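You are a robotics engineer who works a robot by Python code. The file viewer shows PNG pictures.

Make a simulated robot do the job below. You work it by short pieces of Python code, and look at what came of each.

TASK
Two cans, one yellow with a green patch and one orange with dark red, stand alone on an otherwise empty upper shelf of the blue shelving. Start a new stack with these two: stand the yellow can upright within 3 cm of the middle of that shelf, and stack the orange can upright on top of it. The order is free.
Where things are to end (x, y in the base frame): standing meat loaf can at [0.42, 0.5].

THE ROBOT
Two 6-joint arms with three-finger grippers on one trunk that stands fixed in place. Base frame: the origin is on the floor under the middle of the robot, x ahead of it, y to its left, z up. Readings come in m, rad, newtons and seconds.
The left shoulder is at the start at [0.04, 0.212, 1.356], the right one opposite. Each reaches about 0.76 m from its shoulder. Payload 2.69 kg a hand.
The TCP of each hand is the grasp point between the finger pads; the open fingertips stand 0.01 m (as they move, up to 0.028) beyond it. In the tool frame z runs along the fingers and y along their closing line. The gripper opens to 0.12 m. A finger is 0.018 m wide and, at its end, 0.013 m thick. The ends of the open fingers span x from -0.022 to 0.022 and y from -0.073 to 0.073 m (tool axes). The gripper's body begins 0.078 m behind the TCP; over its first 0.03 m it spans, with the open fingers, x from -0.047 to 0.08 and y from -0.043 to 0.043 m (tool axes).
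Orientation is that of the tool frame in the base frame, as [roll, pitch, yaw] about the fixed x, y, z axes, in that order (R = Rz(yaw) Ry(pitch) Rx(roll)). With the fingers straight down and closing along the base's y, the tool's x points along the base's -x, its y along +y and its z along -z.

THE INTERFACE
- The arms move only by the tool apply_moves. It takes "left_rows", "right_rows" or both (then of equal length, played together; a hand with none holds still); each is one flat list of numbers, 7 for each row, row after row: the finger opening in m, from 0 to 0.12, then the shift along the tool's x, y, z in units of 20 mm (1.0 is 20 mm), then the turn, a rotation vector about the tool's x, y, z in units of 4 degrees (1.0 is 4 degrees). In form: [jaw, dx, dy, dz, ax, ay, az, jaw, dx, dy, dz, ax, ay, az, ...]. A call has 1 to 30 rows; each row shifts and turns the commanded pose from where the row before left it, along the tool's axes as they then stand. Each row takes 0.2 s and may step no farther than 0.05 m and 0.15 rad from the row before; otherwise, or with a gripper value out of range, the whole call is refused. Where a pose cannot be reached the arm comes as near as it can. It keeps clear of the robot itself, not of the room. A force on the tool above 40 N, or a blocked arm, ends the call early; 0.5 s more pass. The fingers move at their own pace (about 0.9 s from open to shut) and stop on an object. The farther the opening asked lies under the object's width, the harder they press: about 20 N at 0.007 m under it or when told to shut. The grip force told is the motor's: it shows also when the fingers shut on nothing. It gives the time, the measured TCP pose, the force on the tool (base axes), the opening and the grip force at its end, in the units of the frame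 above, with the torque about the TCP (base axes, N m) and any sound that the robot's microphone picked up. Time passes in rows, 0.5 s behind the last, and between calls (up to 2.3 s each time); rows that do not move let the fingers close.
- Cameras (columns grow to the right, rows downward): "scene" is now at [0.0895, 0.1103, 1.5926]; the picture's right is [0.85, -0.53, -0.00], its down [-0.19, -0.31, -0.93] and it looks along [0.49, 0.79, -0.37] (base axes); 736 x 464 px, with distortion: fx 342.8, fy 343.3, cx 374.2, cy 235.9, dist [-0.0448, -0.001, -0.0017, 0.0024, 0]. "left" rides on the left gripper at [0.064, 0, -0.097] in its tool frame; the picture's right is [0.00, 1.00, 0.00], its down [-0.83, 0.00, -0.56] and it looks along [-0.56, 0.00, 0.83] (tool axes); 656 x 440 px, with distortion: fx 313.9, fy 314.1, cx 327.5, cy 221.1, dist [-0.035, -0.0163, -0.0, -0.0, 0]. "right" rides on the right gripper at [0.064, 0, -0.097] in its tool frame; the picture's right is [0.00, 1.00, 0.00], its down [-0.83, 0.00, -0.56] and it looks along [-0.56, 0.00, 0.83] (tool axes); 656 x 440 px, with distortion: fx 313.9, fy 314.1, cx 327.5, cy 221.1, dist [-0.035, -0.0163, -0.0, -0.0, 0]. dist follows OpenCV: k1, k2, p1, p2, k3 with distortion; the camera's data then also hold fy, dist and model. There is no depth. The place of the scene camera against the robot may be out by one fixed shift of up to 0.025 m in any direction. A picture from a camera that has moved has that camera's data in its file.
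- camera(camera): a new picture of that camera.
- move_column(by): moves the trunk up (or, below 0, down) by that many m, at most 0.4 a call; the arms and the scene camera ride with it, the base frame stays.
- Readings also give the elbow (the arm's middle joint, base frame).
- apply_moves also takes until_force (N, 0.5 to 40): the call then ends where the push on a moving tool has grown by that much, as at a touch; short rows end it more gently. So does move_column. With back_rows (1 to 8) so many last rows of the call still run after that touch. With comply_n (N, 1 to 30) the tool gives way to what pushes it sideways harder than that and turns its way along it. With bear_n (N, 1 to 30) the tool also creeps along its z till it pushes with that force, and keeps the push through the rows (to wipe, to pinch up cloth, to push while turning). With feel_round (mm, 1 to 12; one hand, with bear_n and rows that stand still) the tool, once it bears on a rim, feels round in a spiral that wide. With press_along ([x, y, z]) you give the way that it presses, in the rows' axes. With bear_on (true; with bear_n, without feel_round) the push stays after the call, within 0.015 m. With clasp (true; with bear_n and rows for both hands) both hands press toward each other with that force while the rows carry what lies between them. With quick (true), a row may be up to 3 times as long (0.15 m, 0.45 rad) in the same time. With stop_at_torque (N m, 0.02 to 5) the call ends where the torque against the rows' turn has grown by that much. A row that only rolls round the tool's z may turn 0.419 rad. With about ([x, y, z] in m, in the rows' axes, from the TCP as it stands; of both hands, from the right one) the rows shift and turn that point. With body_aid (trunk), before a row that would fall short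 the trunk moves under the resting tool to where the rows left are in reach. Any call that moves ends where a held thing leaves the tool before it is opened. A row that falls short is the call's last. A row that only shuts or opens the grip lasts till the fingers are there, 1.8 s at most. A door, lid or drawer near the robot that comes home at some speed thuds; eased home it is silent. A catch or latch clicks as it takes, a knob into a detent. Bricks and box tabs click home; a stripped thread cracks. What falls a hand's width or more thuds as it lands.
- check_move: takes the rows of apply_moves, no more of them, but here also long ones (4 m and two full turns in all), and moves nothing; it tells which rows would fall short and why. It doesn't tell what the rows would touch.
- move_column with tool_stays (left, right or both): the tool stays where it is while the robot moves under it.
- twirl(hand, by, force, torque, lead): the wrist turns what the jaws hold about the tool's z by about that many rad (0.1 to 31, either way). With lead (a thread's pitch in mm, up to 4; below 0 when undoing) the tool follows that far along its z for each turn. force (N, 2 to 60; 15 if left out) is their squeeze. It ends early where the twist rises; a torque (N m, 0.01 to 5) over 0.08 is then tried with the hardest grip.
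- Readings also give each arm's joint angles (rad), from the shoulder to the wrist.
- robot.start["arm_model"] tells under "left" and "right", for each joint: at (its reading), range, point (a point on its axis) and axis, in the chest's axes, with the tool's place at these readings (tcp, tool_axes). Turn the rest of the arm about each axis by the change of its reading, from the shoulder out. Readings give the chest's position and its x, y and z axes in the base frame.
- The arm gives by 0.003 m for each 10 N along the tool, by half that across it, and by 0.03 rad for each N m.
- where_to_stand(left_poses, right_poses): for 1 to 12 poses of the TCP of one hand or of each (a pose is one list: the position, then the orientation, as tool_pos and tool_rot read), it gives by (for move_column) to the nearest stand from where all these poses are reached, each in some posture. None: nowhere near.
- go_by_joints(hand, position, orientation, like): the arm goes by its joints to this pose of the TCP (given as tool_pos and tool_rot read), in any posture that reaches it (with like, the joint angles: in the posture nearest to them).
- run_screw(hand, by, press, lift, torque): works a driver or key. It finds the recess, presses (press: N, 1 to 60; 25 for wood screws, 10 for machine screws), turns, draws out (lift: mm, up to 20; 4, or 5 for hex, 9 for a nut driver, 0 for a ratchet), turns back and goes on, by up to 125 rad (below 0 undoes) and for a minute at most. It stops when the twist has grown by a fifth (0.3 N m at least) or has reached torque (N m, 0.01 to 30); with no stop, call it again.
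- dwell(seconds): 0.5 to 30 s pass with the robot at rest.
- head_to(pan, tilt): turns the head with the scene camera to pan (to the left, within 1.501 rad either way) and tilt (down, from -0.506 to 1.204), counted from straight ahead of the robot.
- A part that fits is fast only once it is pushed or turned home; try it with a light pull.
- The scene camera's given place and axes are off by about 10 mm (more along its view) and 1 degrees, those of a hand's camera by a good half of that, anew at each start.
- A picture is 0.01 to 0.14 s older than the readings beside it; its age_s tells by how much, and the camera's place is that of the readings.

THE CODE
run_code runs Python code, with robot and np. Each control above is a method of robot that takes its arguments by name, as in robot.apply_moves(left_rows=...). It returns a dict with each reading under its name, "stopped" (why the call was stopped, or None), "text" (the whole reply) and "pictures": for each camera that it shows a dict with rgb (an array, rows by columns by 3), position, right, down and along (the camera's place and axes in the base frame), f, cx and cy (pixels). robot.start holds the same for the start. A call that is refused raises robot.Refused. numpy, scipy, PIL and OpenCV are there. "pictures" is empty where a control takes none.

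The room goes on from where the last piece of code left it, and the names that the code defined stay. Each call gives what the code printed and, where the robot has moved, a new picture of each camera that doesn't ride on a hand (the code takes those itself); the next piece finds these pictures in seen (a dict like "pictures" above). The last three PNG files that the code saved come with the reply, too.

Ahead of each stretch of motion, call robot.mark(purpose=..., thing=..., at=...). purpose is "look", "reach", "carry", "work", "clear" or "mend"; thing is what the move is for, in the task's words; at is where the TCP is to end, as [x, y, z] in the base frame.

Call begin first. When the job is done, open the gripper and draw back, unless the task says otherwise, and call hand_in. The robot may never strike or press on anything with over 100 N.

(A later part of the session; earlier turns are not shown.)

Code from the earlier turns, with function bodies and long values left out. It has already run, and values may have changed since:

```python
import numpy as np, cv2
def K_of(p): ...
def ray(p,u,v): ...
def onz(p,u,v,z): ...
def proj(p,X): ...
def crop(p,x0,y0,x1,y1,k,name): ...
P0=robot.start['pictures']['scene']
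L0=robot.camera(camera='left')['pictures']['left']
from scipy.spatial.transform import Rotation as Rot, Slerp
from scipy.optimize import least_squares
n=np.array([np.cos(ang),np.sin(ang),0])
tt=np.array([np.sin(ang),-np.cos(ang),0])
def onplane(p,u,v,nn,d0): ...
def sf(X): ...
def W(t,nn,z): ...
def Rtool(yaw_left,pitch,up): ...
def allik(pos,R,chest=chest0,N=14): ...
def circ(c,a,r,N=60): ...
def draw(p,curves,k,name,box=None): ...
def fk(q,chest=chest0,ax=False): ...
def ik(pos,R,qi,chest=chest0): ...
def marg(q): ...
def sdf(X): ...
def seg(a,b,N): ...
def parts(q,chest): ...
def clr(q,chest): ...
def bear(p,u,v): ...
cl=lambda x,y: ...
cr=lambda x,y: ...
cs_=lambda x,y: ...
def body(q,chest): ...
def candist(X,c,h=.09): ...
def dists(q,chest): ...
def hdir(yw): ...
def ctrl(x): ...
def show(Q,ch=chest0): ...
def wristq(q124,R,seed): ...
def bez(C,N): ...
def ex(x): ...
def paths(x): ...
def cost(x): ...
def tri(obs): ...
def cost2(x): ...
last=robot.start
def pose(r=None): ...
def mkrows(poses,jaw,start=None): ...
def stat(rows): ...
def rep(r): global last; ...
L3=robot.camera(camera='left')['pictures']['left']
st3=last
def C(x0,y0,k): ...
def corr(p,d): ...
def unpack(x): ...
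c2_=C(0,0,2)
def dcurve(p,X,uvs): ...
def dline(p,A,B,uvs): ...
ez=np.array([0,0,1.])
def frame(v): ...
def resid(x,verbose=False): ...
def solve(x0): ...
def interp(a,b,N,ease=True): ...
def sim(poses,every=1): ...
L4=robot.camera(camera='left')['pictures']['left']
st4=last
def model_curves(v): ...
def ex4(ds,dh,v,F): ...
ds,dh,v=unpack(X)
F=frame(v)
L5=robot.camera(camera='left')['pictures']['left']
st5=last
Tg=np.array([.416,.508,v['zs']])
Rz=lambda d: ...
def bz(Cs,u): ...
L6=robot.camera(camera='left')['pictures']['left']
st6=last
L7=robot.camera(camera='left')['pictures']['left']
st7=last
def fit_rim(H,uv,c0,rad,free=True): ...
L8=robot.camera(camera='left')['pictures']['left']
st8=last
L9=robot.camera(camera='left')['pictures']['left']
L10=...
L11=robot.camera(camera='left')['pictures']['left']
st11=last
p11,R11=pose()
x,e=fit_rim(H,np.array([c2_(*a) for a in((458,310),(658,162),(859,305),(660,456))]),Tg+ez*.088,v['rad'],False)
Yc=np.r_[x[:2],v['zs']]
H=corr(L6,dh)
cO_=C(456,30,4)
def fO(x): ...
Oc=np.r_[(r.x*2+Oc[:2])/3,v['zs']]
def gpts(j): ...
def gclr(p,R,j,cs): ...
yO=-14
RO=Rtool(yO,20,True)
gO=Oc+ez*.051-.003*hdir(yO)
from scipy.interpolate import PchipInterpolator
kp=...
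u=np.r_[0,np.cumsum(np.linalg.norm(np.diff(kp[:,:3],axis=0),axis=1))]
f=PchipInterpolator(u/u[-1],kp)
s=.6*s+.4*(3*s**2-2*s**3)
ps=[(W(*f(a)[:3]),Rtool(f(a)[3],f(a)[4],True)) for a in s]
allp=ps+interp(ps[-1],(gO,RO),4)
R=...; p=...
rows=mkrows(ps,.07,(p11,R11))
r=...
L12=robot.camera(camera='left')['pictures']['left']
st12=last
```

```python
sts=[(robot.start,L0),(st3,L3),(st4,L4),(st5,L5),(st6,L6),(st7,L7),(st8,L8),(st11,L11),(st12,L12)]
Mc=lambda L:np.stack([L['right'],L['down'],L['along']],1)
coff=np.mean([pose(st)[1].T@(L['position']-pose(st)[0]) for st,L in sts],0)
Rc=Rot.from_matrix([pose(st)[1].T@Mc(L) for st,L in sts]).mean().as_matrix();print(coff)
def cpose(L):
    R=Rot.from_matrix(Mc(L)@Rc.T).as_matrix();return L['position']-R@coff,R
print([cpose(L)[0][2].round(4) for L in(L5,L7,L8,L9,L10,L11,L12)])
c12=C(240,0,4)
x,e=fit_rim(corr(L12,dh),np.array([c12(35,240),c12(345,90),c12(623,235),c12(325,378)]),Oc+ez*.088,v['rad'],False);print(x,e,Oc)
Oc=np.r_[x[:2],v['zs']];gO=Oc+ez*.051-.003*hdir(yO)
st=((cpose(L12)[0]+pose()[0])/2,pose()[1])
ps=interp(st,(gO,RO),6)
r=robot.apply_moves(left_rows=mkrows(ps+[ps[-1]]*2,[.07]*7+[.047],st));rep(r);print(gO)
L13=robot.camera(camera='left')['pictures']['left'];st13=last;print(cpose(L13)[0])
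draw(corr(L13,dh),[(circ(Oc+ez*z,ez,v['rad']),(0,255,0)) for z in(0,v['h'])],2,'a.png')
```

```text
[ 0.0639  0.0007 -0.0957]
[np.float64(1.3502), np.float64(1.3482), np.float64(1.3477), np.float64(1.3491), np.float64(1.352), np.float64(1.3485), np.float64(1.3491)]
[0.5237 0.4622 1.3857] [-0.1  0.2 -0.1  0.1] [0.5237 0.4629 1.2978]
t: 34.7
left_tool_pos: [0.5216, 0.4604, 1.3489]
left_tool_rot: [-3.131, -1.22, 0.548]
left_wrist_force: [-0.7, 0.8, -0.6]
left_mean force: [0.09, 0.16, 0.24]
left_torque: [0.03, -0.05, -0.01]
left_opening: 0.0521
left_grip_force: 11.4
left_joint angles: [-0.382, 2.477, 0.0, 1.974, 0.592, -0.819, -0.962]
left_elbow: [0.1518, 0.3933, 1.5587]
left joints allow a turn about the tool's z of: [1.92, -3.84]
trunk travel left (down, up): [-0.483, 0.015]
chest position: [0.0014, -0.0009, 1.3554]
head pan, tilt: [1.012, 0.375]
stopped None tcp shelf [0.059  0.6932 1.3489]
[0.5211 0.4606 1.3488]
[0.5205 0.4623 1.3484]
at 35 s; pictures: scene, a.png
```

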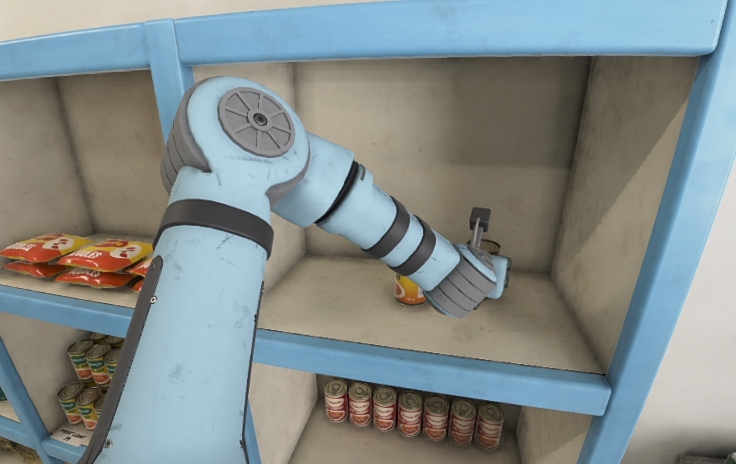

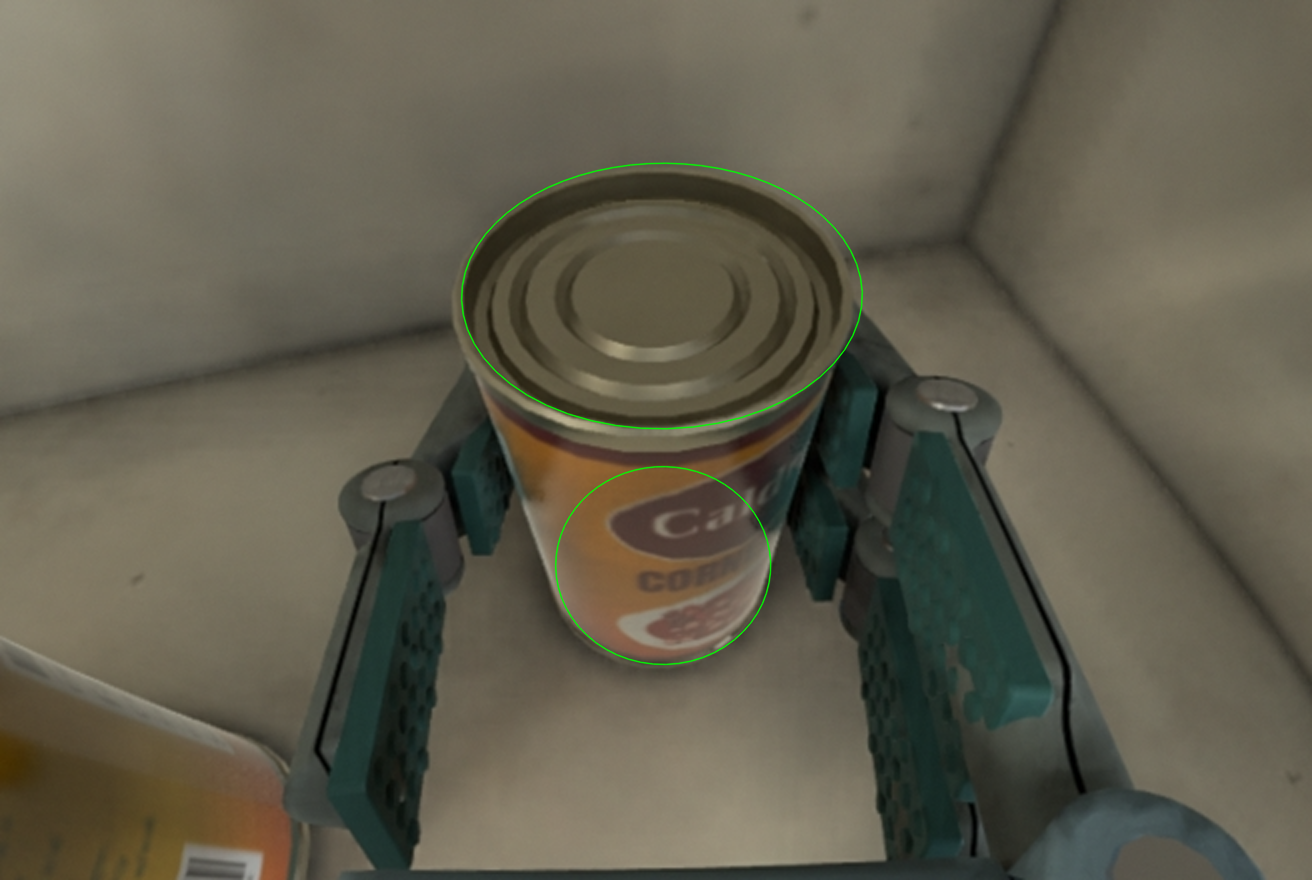

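```python
def best(L,st):
    a,b=cpose(L),pose(st);return (a[0]+b[0])/2,Rot.from_matrix([a[1],b[1]]).mean().as_matrix()
def toolcam():
    q=dict(L13);q['position']=coff.copy();q['right'],q['down'],q['along']=Rc.T;return q
# hand camera in the tool frame, as calibrated on the fingers
p3,R3=pose(st3);H3=corr(L3,dh);HT=dict(H3);HT['position']=R3.T@(H3['position']-p3)
for k in('right','down','along'):HT[k]=R3.T@H3[k]
def camat(L,p,R):
    q=dict(HT);q['rgb']=L['rgb'];q['position']=p+R@HT['position']
    for k in('right','down','along'):q[k]=R@HT[k]
    return q
p13,R13=best(L13,st13)
x,e=fit_rim(camat(L13,p13,R13),np.array([c2_(*a) for a in((452,303),(655,167),(856,297),(655,432))]),Oc+ez*.088,v['rad'],False);print('O top',x,e,R13.T@(x-p13))
offO=R13.T@(np.r_[x[:2],v['zs']]-p13);upO=R13.T@ez
pb,Rb=best(L11,st11)
x,e=fit_rim(camat(L11,pb,Rb),np.array([c2_(*a) for a in((458,310),(658,162),(859,305),(660,456))]),Tg+ez*.088,v['rad'],False);print('Y top',x,e,Rb.T@(x-pb))
Yc=np.r_[x[:2],v['zs']]
yS=-6;RS=Rz(yS-yO)@R13;pS=Yc+ez*.088-RS@offO;print(pS)
Cs=[p13,p13+ez*.09,p13+ez*.135,pS+ez*.03+.02*tt,pS+ez*.012]
s=np.linspace(0,1,17)[1:];s=.4*s+.6*(3*s**2-2*s**3);dd=(pS-p13)*[1,1,0]
ps=[]
for u in s:
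    p=bz(Cs,u);fr=np.clip((p-p13)@dd/(dd@dd),0,1);ps.append((p,Rz((yS-yO)*fr**1.5)@R13))
sim(ps+[(pS,RS),(pS-.08*hdir(yS),RS)])
for p,R in ps:
    b=p+R@offO;print(gclr(p,R,.052,[(Yc,.089)]),round(np.linalg.norm((b-Yc)[:2])-.054,3),round(b[2]-Yc[2]-.088,3))
rows=mkrows(ps,.047,(p13,R13));stat(rows);print(robot.check_move(left_rows=rows)['text'])
```

```text
O top [0.522  0.4618 1.385 ] [ 0.4 -0.8  0.4 -0.6] [ 0.0345 -0.0001 -0.0115]
Y top [0.4163 0.5089 1.3839] [ 0.3 -0.5  0.3 -0.3] [ 0.0333  0.0006 -0.0121]
[0.4155 0.5083 1.4367]
0 [0.058 0.694 1.36 ] [-0.35  2.48  1.96  0.64 -0.8  -1.02] 0.0 0.09 [0.088 0.072 0.031 0.019 0.242]
1 [0.058 0.693 1.374] [-0.31  2.49  1.94  0.69 -0.77 -1.07] 0.0 0.08 [0.091 0.068 0.045 0.019 0.239]
2 [0.057 0.693 1.391] [-0.28  2.51  1.92  0.76 -0.74 -1.13] 0.0 0.06 [0.093 0.063 0.056 0.019 0.236]
3 [0.056 0.693 1.408] [-0.24  2.52  1.9   0.84 -0.72 -1.21] 0.0 0.05 [0.094 0.061 0.057 0.018 0.233]
4 [0.053 0.691 1.424] [-0.2   2.53  1.88  0.91 -0.7  -1.29] 0.0 0.04 [0.097 0.058 0.058 0.019 0.23 ]
5 [0.047 0.689 1.438] [-0.16  2.53  1.87  0.98 -0.69 -1.36] 0.0 0.04 [0.101 0.054 0.061 0.025 0.226]
6 [0.039 0.686 1.45 ] [-0.12  2.52  1.87  1.03 -0.7  -1.43] 0.0 0.05 [0.105 0.05  0.058 0.032 0.223]
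7 [0.029 0.681 1.458] [-0.07  2.5   1.88  1.07 -0.73 -1.49] 0.0 0.07 [0.11  0.049 0.051 0.039 0.219]
8 [0.016 0.676 1.462] [-0.02  2.47  1.9   1.08 -0.77 -1.53] 0.0 0.1 [0.114 0.049 0.047 0.043 0.216]
9 [0.003 0.671 1.464] [ 0.03  2.42  1.94  1.09 -0.82 -1.57] 0.0 0.14 [0.112 0.051 0.046 0.045 0.213]
10 [-0.011  0.666  1.463] [ 0.08  2.38  1.97  1.08 -0.89 -1.59] 0.0 0.19 [0.108 0.055 0.047 0.044 0.212]
11 [-0.024  0.661  1.461] [ 0.13  2.33  2.01  1.06 -0.95 -1.62] 0.0 0.24 [0.104 0.059 0.049 0.044 0.212]
12 [-0.035  0.658  1.457] [ 0.17  2.28  2.04  1.04 -1.01 -1.63] 0.0 0.29 [0.1   0.063 0.053 0.044 0.213]
13 [-0.043  0.656  1.454] [ 0.2   2.23  2.06  1.03 -1.06 -1.65] 0.0 0.33 [0.097 0.068 0.056 0.045 0.214]
14 [-0.048  0.655  1.451] [ 0.22  2.2   2.08  1.01 -1.1  -1.66] 0.0 0.36 [0.094 0.071 0.059 0.045 0.215]
15 [-0.051  0.655  1.449] [ 0.23  2.18  2.08  1.   -1.12 -1.67] 0.0 0.39 [0.092 0.073 0.061 0.045 0.217]
16 [-0.051  0.655  1.437] [ 0.23  2.13  2.11  0.95 -1.16 -1.66] 0.0 0.4 [0.084 0.072 0.073 0.037 0.22 ]
17 [-0.059  0.575  1.437] [ 0.45  2.15  2.41  1.06 -1.36 -1.57] 0.0 0.1 [0.11  0.106 0.074 0.099 0.146]
[0.0231, np.float64(0.033)] 0.062 -0.077
[0.0233, np.float64(0.047)] 0.062 -0.062
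[0.0272, np.float64(0.064)] 0.061 -0.046
[0.03, np.float64(0.081)] 0.059 -0.029
[0.0349, np.float64(0.097)] 0.056 -0.013
[0.0436, np.float64(0.111)] 0.05 0.002
[0.0524, np.float64(0.122)] 0.042 0.013
[0.0597, np.float64(0.13)] 0.03 0.021
[0.0654, np.float64(0.135)] 0.017 0.026
[0.0632, np.float64(0.137)] 0.002 0.027
[0.0602, np.float64(0.136)] -0.013 0.026
[0.0533, np.float64(0.133)] -0.026 0.024
[0.045, np.float64(0.13)] -0.038 0.021
[0.039, np.float64(0.127)] -0.046 0.017
[0.035, np.float64(0.124)] -0.051 0.014
[0.0325, np.float64(0.121)] -0.054 0.012
16 rows; max step 0.01709385087037626 max turn 0.020549069950326945
every row is in reach
at 35 s; pictures: scene
```

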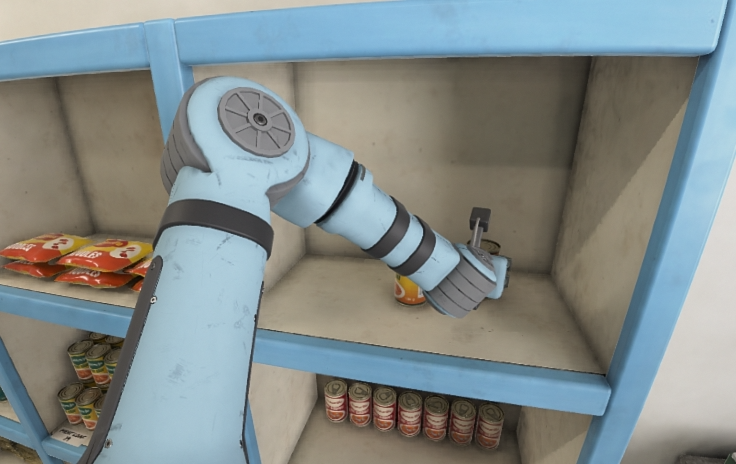

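```python
print(sf(onplane(corr(P0,ds),400,59,n,.5)))
Cs=[p13,p13+ez*.09-.008*tt,p13+ez*.135-.02*tt,pS+ez*.03+.015*tt,pS+ez*.012]
ps=[]
for u in s:
    p=bz(Cs,u);fr=np.clip((p-p13)@dd/(dd@dd),0,1);ps.append((p,Rz((yS-yO)*fr**2)@R13))
robot.mark(purpose='carry',thing='orange can',at=[float(a) for a in pS])
r=robot.apply_moves(left_rows=mkrows(ps,.047,(p13,R13)));rep(r);print(ps[-1][0])
L14=robot.camera(camera='left')['pictures']['left'];st14=last;p14,R14=best(L14,st14);print(p14,R14@upO,p14+R14@offO-Yc)
draw(camat(L14,p14,R14),[(circ(Yc+ez*z,ez,v['rad']),(255,0,0)) for z in(0,.0875)]+[(circ(p14+R14@(offO+upO*z),R14@upO,v['rad']),(0,255,0)) for z in(0,.0872)],3,'a.png',(150,60,510,440));crop(L14,258,260,398,420,6,'b.png')
```

```text
[-0.0588  0.5     1.6336]
t: 38.5
left_tool_pos: [0.4168, 0.5084, 1.4484]
left_tool_rot: [-3.133, -1.221, 0.691]
left_wrist_force: [-0.7, 0.1, -1.9]
left_torque: [-0.03, 0.0, 0.02]
left_opening: 0.0521
left_grip_force: 11.7
left_joint angles: [0.22, 2.199, 0.0, 2.087, 1.0, -1.114, -1.644]
left_elbow: [0.0289, 0.4519, 1.5322]
left joints allow a turn about the tool's z of: [1.222, -4.538]
trunk travel left (down, up): [-0.483, 0.015]
chest position: [0.0012, -0.0005, 1.3555]
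head pan, tilt: [1.012, 0.375]
stopped None tcp shelf [-0.0499  0.6555  1.4484]
[0.4155 0.5083 1.4487]
[0.4163 0.5081 1.4492] [-0.001   0.0003  1.    ] [ 0.0009 -0.0002  0.1005]
at 38 s; pictures: scene, a.png, b.png
```

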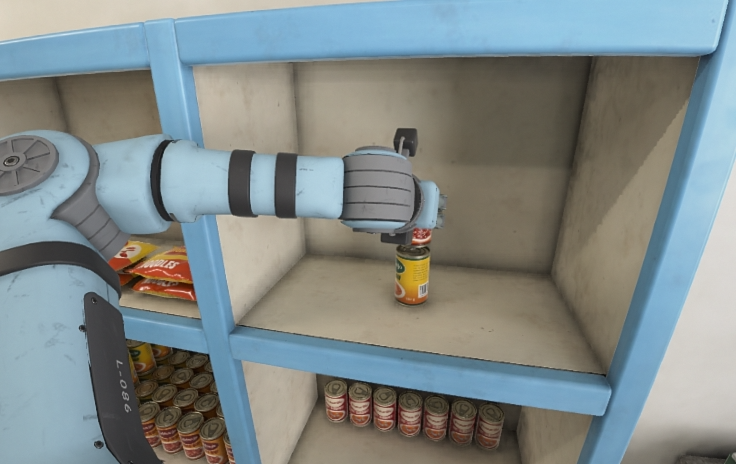

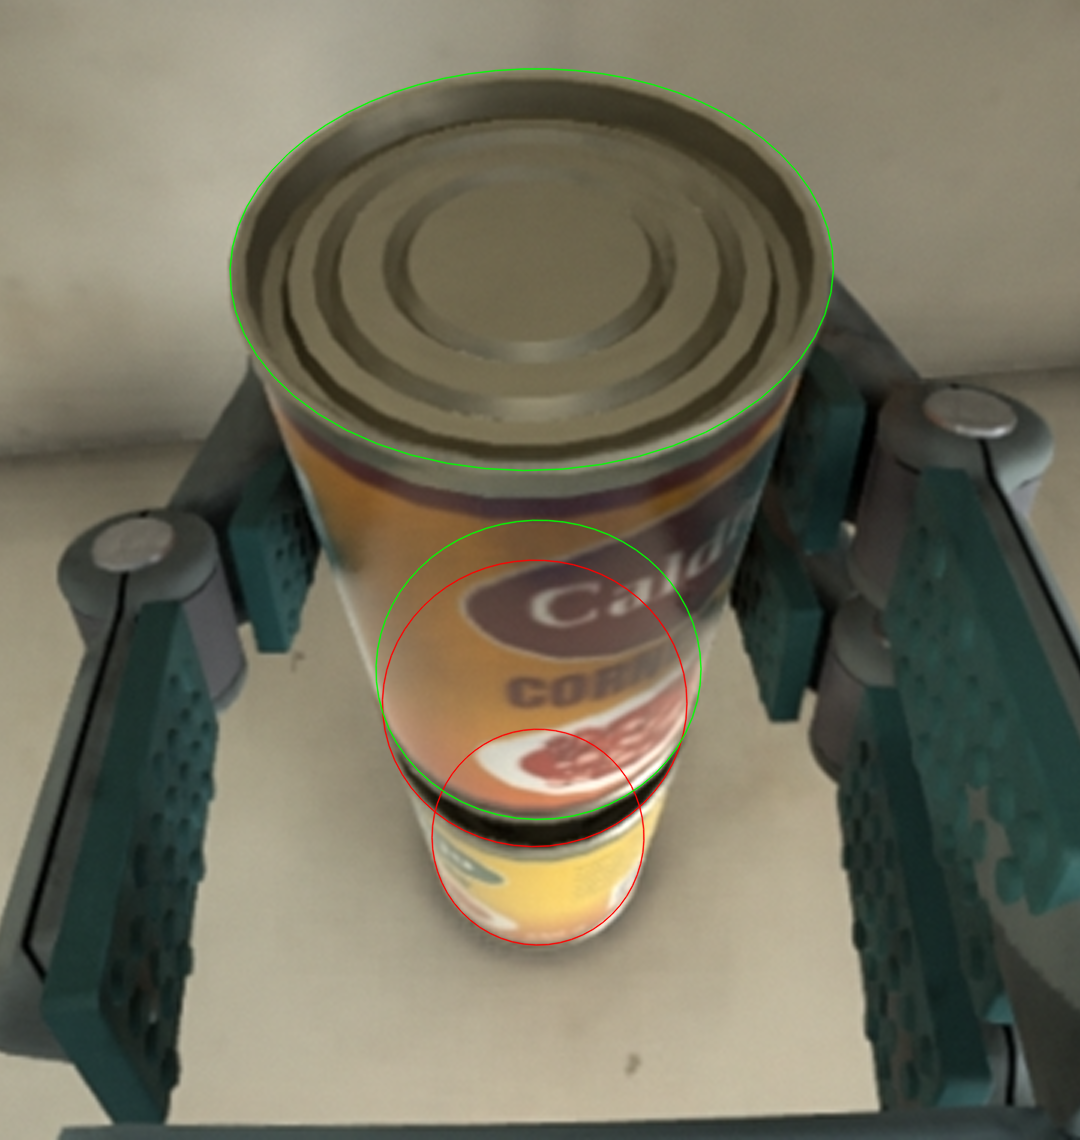

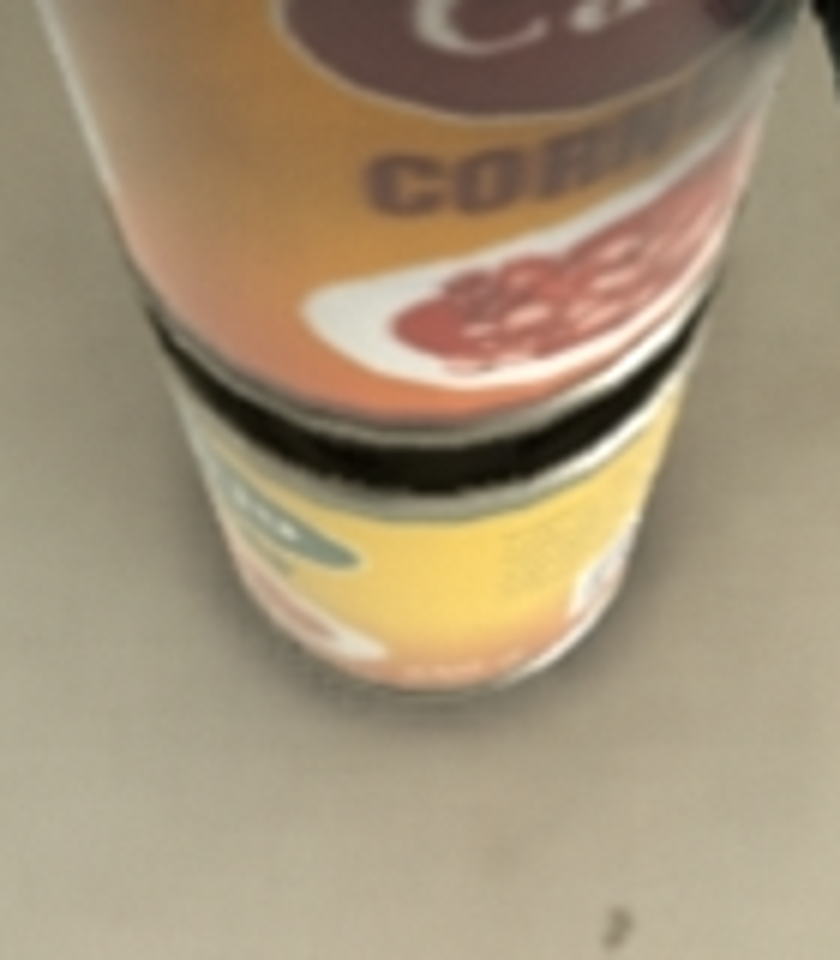

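```python
sh=-.0009*hdir(yS)
ps=[(p14+sh*min(1,d/.007)-ez*d,R14) for d in(.003,.006,.0085,.0103,.0115,.0123,.013,.013,.013,.013)]
r=robot.apply_moves(left_rows=mkrows(ps,.047,(p14,R14)));rep(r)
L15=robot.camera(camera='left')['pictures']['left'];st15=last;p15,R15=best(L15,st15);print(p15,R15@upO,p15+R15@offO-Yc)
crop(L15,150,60,510,440,3,'a.png');crop(robot.camera(camera='scene')['pictures']['scene'],370,190,460,320,7,'b.png')
```

```text
t: 40.6
left_tool_pos: [0.4139, 0.5068, 1.4359]
left_tool_rot: [-3.139, -1.222, 0.697]
left_wrist_force: [0.9, 0.5, 1.5]
left_mean force: [0.19, 0.36, 0.91]
left_torque: [0.02, 0.01, -0.03]
left_opening: 0.0521
left_grip_force: 11.6
left_joint angles: [0.229, 2.138, 0.0, 2.126, 0.948, -1.159, -1.635]
left_elbow: [0.0309, 0.4575, 1.5159]
left joints allow a turn about the tool's z of: [1.222, -4.538]
trunk travel left (down, up): [-0.483, 0.015]
chest position: [0.001, -0.0011, 1.3555]
head pan, tilt: [1.012, 0.375]
stopped None tcp shelf [-0.0509  0.6524  1.4359]
[0.4132 0.5071 1.4355] [-0.0033  0.0009  1.    ] [-0.0021 -0.0012  0.0868]
at 41 s; pictures: scene, a.png, b.png
```

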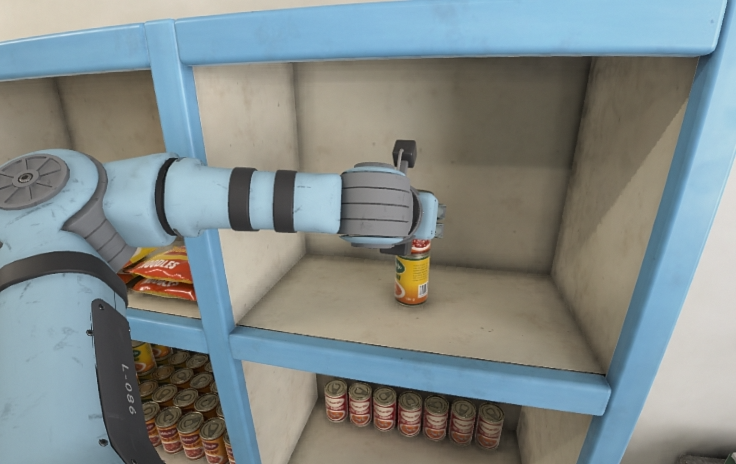

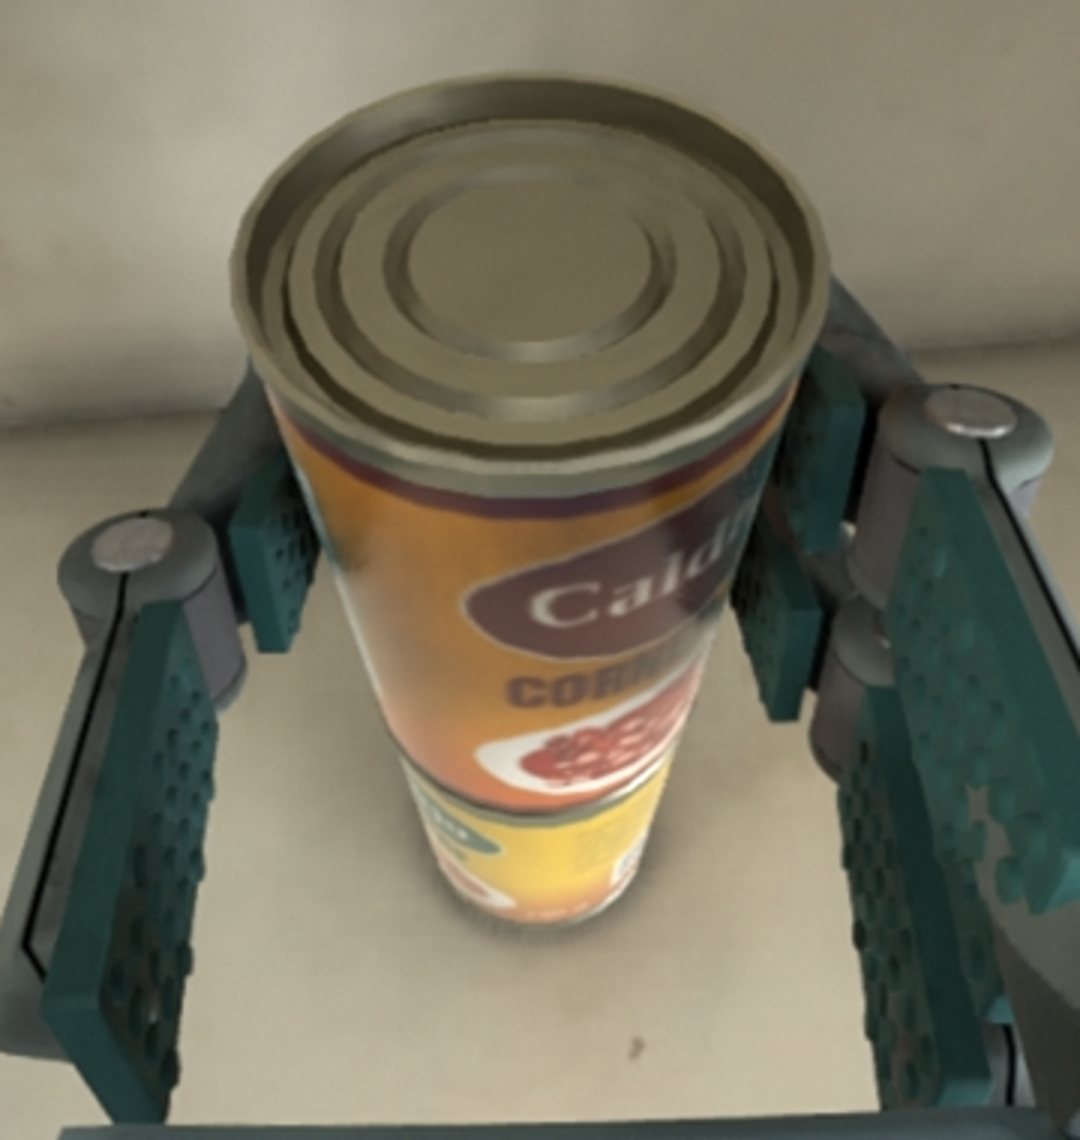

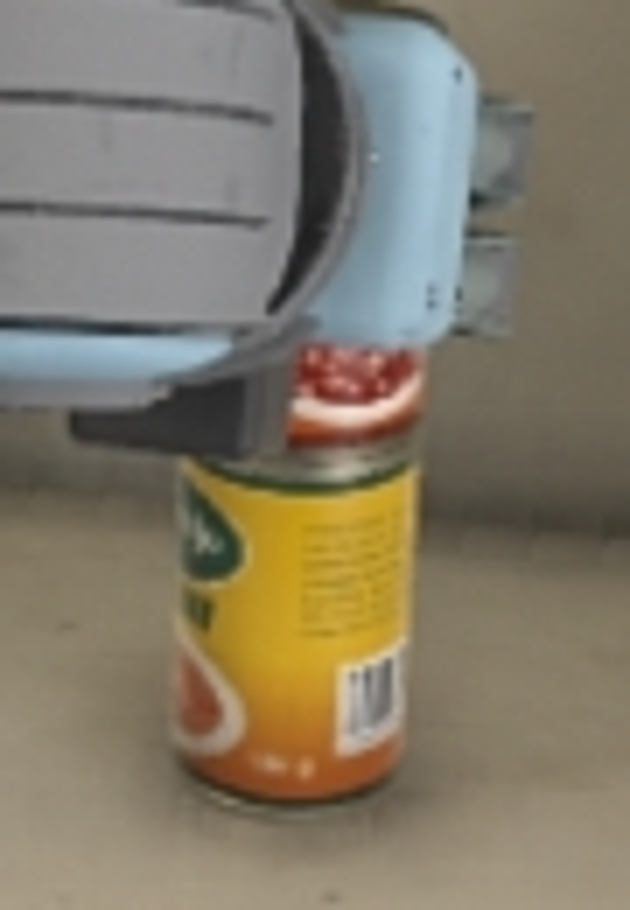

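```python
p,R=pose();pe=p-.125*hdir(yS)-ez*.015
robot.mark(purpose='clear',thing='orange can',at=[float(a) for a in pe])
r=robot.apply_moves(left_rows=[.09,0,0,0,0,0,0]);rep(r)
L16=robot.camera(camera='left')['pictures']['left'];crop(L16,0,0,656,440,2,'a.png')
p,R=pose();s=np.linspace(0,1,13)[1:];s=.5*s+.5*(3*s**2-2*s**3)
ps=[(p-.125*u*hdir(yS)-ez*.015*u**3,Rtool(yS,20+26*max(0,(u-.3)/.7)**1.5,True)) for u in s]
cans={'Y':Yc};sim(ps);print([gclr(a,b,.09,[(Yc,.177)])[0] for a,b in ps])
rows=mkrows(ps,.09);stat(rows);print(robot.check_move(left_rows=rows)['text'])
```

```text
t: 41.4
left_tool_pos: [0.4142, 0.5071, 1.4356]
left_tool_rot: [-3.139, -1.22, 0.697]
left_wrist_force: [0.3, -0.7, 0.0]
left_mean force: [-0.01, 0.02, 0.23]
left_torque: [0.03, 0.03, 0.0]
left_opening: 0.0904
left_grip_force: 0.1
left_joint angles: [0.227, 2.138, 0.0, 2.124, 0.948, -1.157, -1.635]
left_elbow: [0.0309, 0.4575, 1.5159]
left joints allow a turn about the tool's z of: [1.222, -4.538]
trunk travel left (down, up): [-0.483, 0.015]
chest position: [0.001, -0.001, 1.3555]
head pan, tilt: [1.012, 0.375]
stopped None tcp shelf [-0.0509  0.6528  1.4356]
0 [-0.052  0.646  1.436] [ 0.25  2.12  2.15  0.95 -1.19 -1.64] 0.0 0.36 [0.086 0.074 0.075 0.029 0.214]
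1 [-0.052  0.638  1.436] [ 0.28  2.12  2.18  0.96 -1.22 -1.64] 0.0 0.33 [0.088 0.077 0.075 0.029 0.207]
2 [-0.054  0.628  1.435] [ 0.31  2.11  2.22  0.96 -1.25 -1.63] 0.0 0.29 [0.09  0.08  0.075 0.03  0.197]
3 [-0.055  0.616  1.435] [ 0.34  2.11  2.27  0.98 -1.29 -1.62] 0.0 0.25 [0.093 0.084 0.075 0.033 0.185]
4 [-0.056  0.604  1.435] [ 0.37  2.14  2.3   1.03 -1.3  -1.62] 0.0 0.22 [0.1   0.091 0.074 0.038 0.175]
5 [-0.057  0.591  1.434] [ 0.39  2.19  2.31  1.13 -1.28 -1.62] 0.0 0.21 [0.111 0.102 0.071 0.046 0.166]
6 [-0.059  0.578  1.432] [ 0.41  2.24  2.3   1.25 -1.25 -1.65] 0.0 0.21 [0.124 0.105 0.068 0.055 0.159]
7 [-0.06   0.565  1.43 ] [ 0.42  2.3   2.28  1.38 -1.22 -1.69] 0.0 0.23 [0.137 0.102 0.065 0.065 0.154]
8 [-0.061  0.554  1.428] [ 0.43  2.35  2.26  1.5  -1.2  -1.74] 0.0 0.21 [0.148 0.098 0.063 0.07  0.151]
9 [-0.062  0.543  1.425] [ 0.43  2.39  2.23  1.62 -1.19 -1.8 ] 0.0 0.17 [0.157 0.094 0.062 0.076 0.15 ]
10 [-0.063  0.535  1.423] [ 0.43  2.42  2.2   1.72 -1.19 -1.85] 0.0 0.15 [0.163 0.09  0.062 0.081 0.148]
11 [-0.064  0.528  1.421] [ 0.43  2.44  2.18  1.79 -1.2  -1.9 ] 0.0 0.13 [0.166 0.087 0.063 0.085 0.148]
[0.017, 0.017, 0.017, 0.0179, 0.0217, 0.0281, 0.0363, 0.0454, 0.0546, 0.0634, 0.0709, 0.0768]
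12 rows; max step 0.013026504079227832 max turn 0.07263212881298456
every row is in reach
at 41 s; pictures: scene, a.png
```

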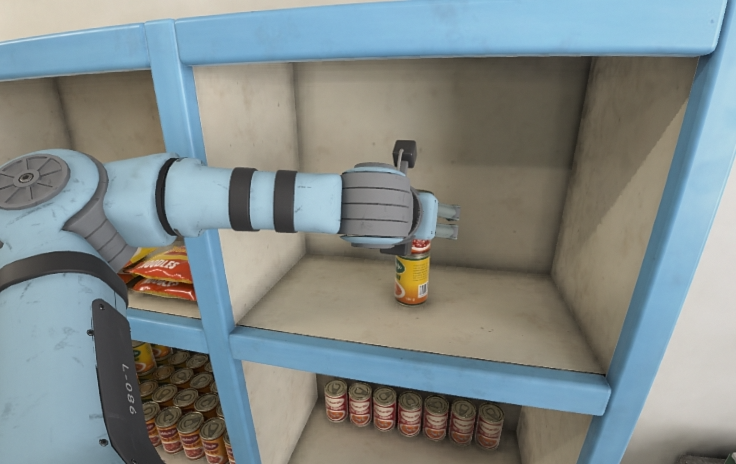

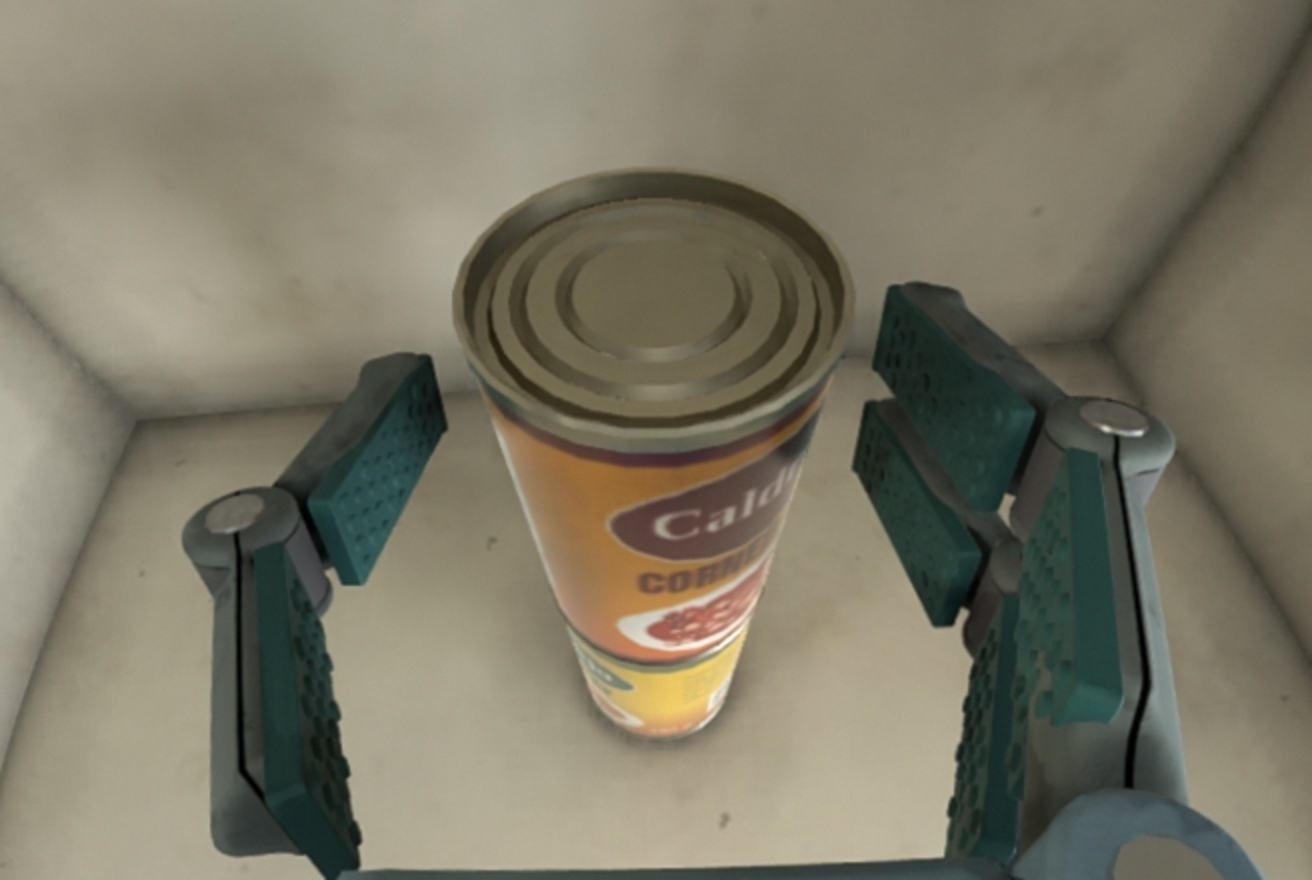

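```python
ps=[(p-.16*u*hdir(yS)-ez*.03*u**3,Rtool(yS,20+28*max(0,(u-.3)/.7)**1.3,True)) for u in s]
q=np.array(last['left_joint angles']);ch=np.array(last['chest position']);ok=True
for a,b in ps:
    q,e=ik(a,b,q,ch);d=dists(q,ch)[0];ok&=bool(e<1e-3 and marg(q)>.05 and d[:3].min()>.04 and q[1]>2)
rows=mkrows(ps,.09);t_=robot.check_move(left_rows=rows)['text'];print(ok,t_,q)
if ok and 'every row' in t_:
    robot.mark(purpose='clear',thing='orange can',at=[float(a) for a in ps[-1][0]])
    r=robot.apply_moves(left_rows=rows);rep(r)
    L17=robot.camera(camera='left')['pictures']['left'];p17,R17=best(L17,last)
    draw(camat(L17,p17,R17),[(circ(Yc+ez*z,ez,v['rad']),(255,0,0)) for z in(0,)]+[(circ(np.array([.42,.5,v['zs']]),ez,.03+v['rad']),(0,255,0))],2,'a.png')
    crop(robot.camera(camera='scene')['pictures']['scene'],340,150,490,330,5,'b.png')
    print(Yc,np.linalg.norm(Yc[:2]-[.42,.5]),F((v['l']+v['r'])/2,(v['bf']+v['b'])/2))
```

```text
True every row is in reach [ 0.5008  2.4633  0.      2.2979  1.8507 -1.2116 -1.8391]
t: 44.8
left_tool_pos: [0.2938, 0.404, 1.4046]
left_tool_rot: [3.136, -0.739, 0.711]
left_wrist_force: [-0.6, 0.7, -0.5]
left_torque: [0.02, 0.02, 0.01]
left_opening: 0.0904
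left_grip_force: 0.1
left_joint angles: [0.494, 2.47, 0.0, 2.307, 1.843, -1.197, -1.82]
left_elbow: [-0.0445, 0.3943, 1.5725]
left joints allow a turn about the tool's z of: [1.047, -4.712]
trunk travel left (down, up): [-0.483, 0.015]
chest position: [0.0006, -0.0, 1.3563]
head pan, tilt: [1.012, 0.375]
stopped None tcp shelf [-0.0667  0.4951  1.4046]
[0.4163 0.5089 1.2978] 0.009661584628342075 [0.4237 0.5098 1.2978]
at 45 s; pictures: scene, a.png, b.png
```

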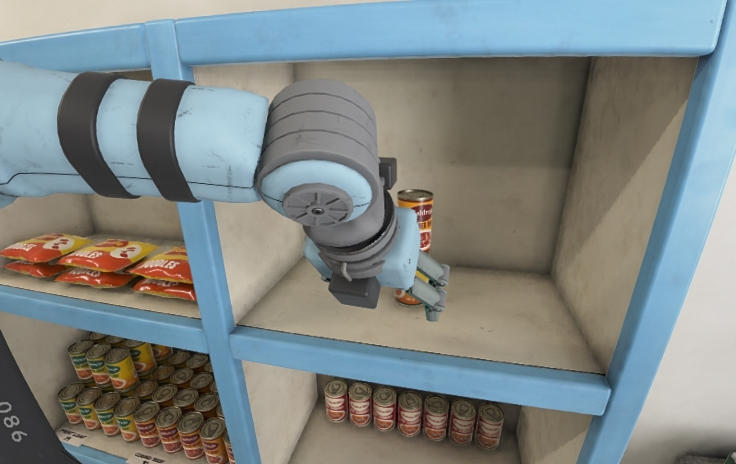

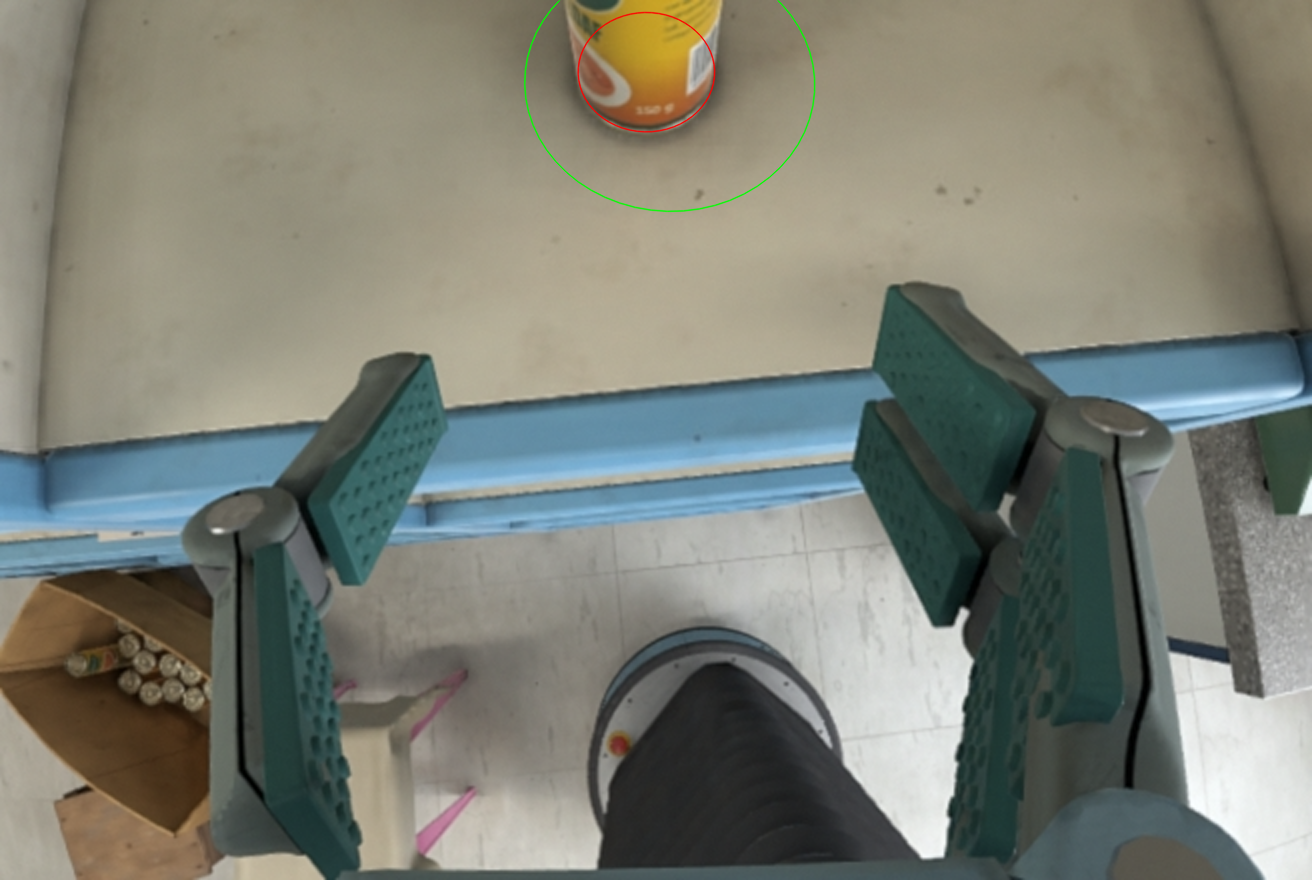

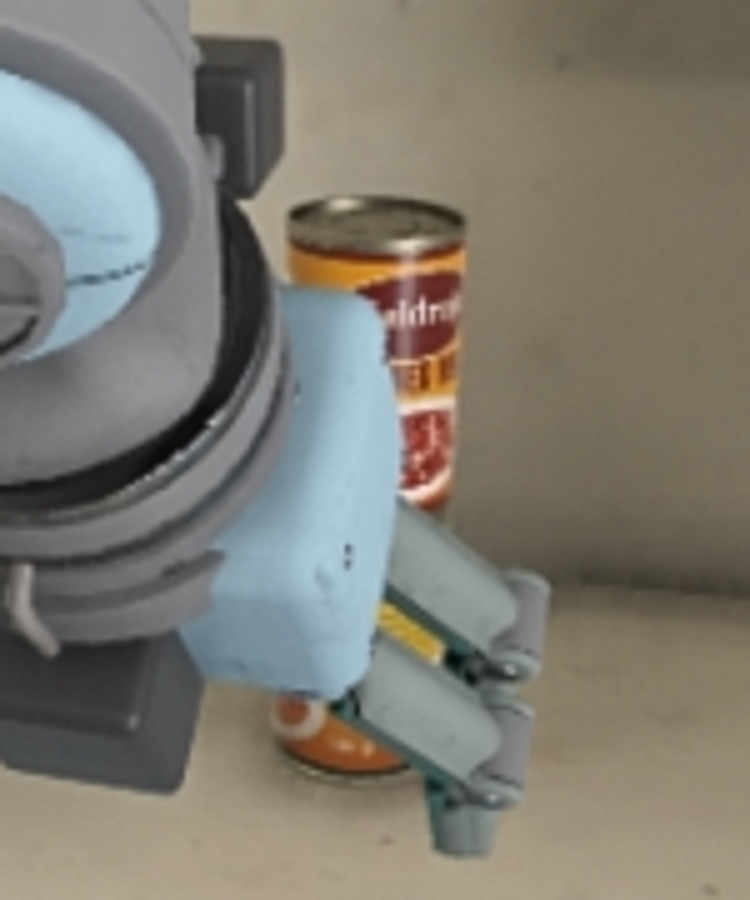

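Request:
hand_in()

```text
Handed in.
```

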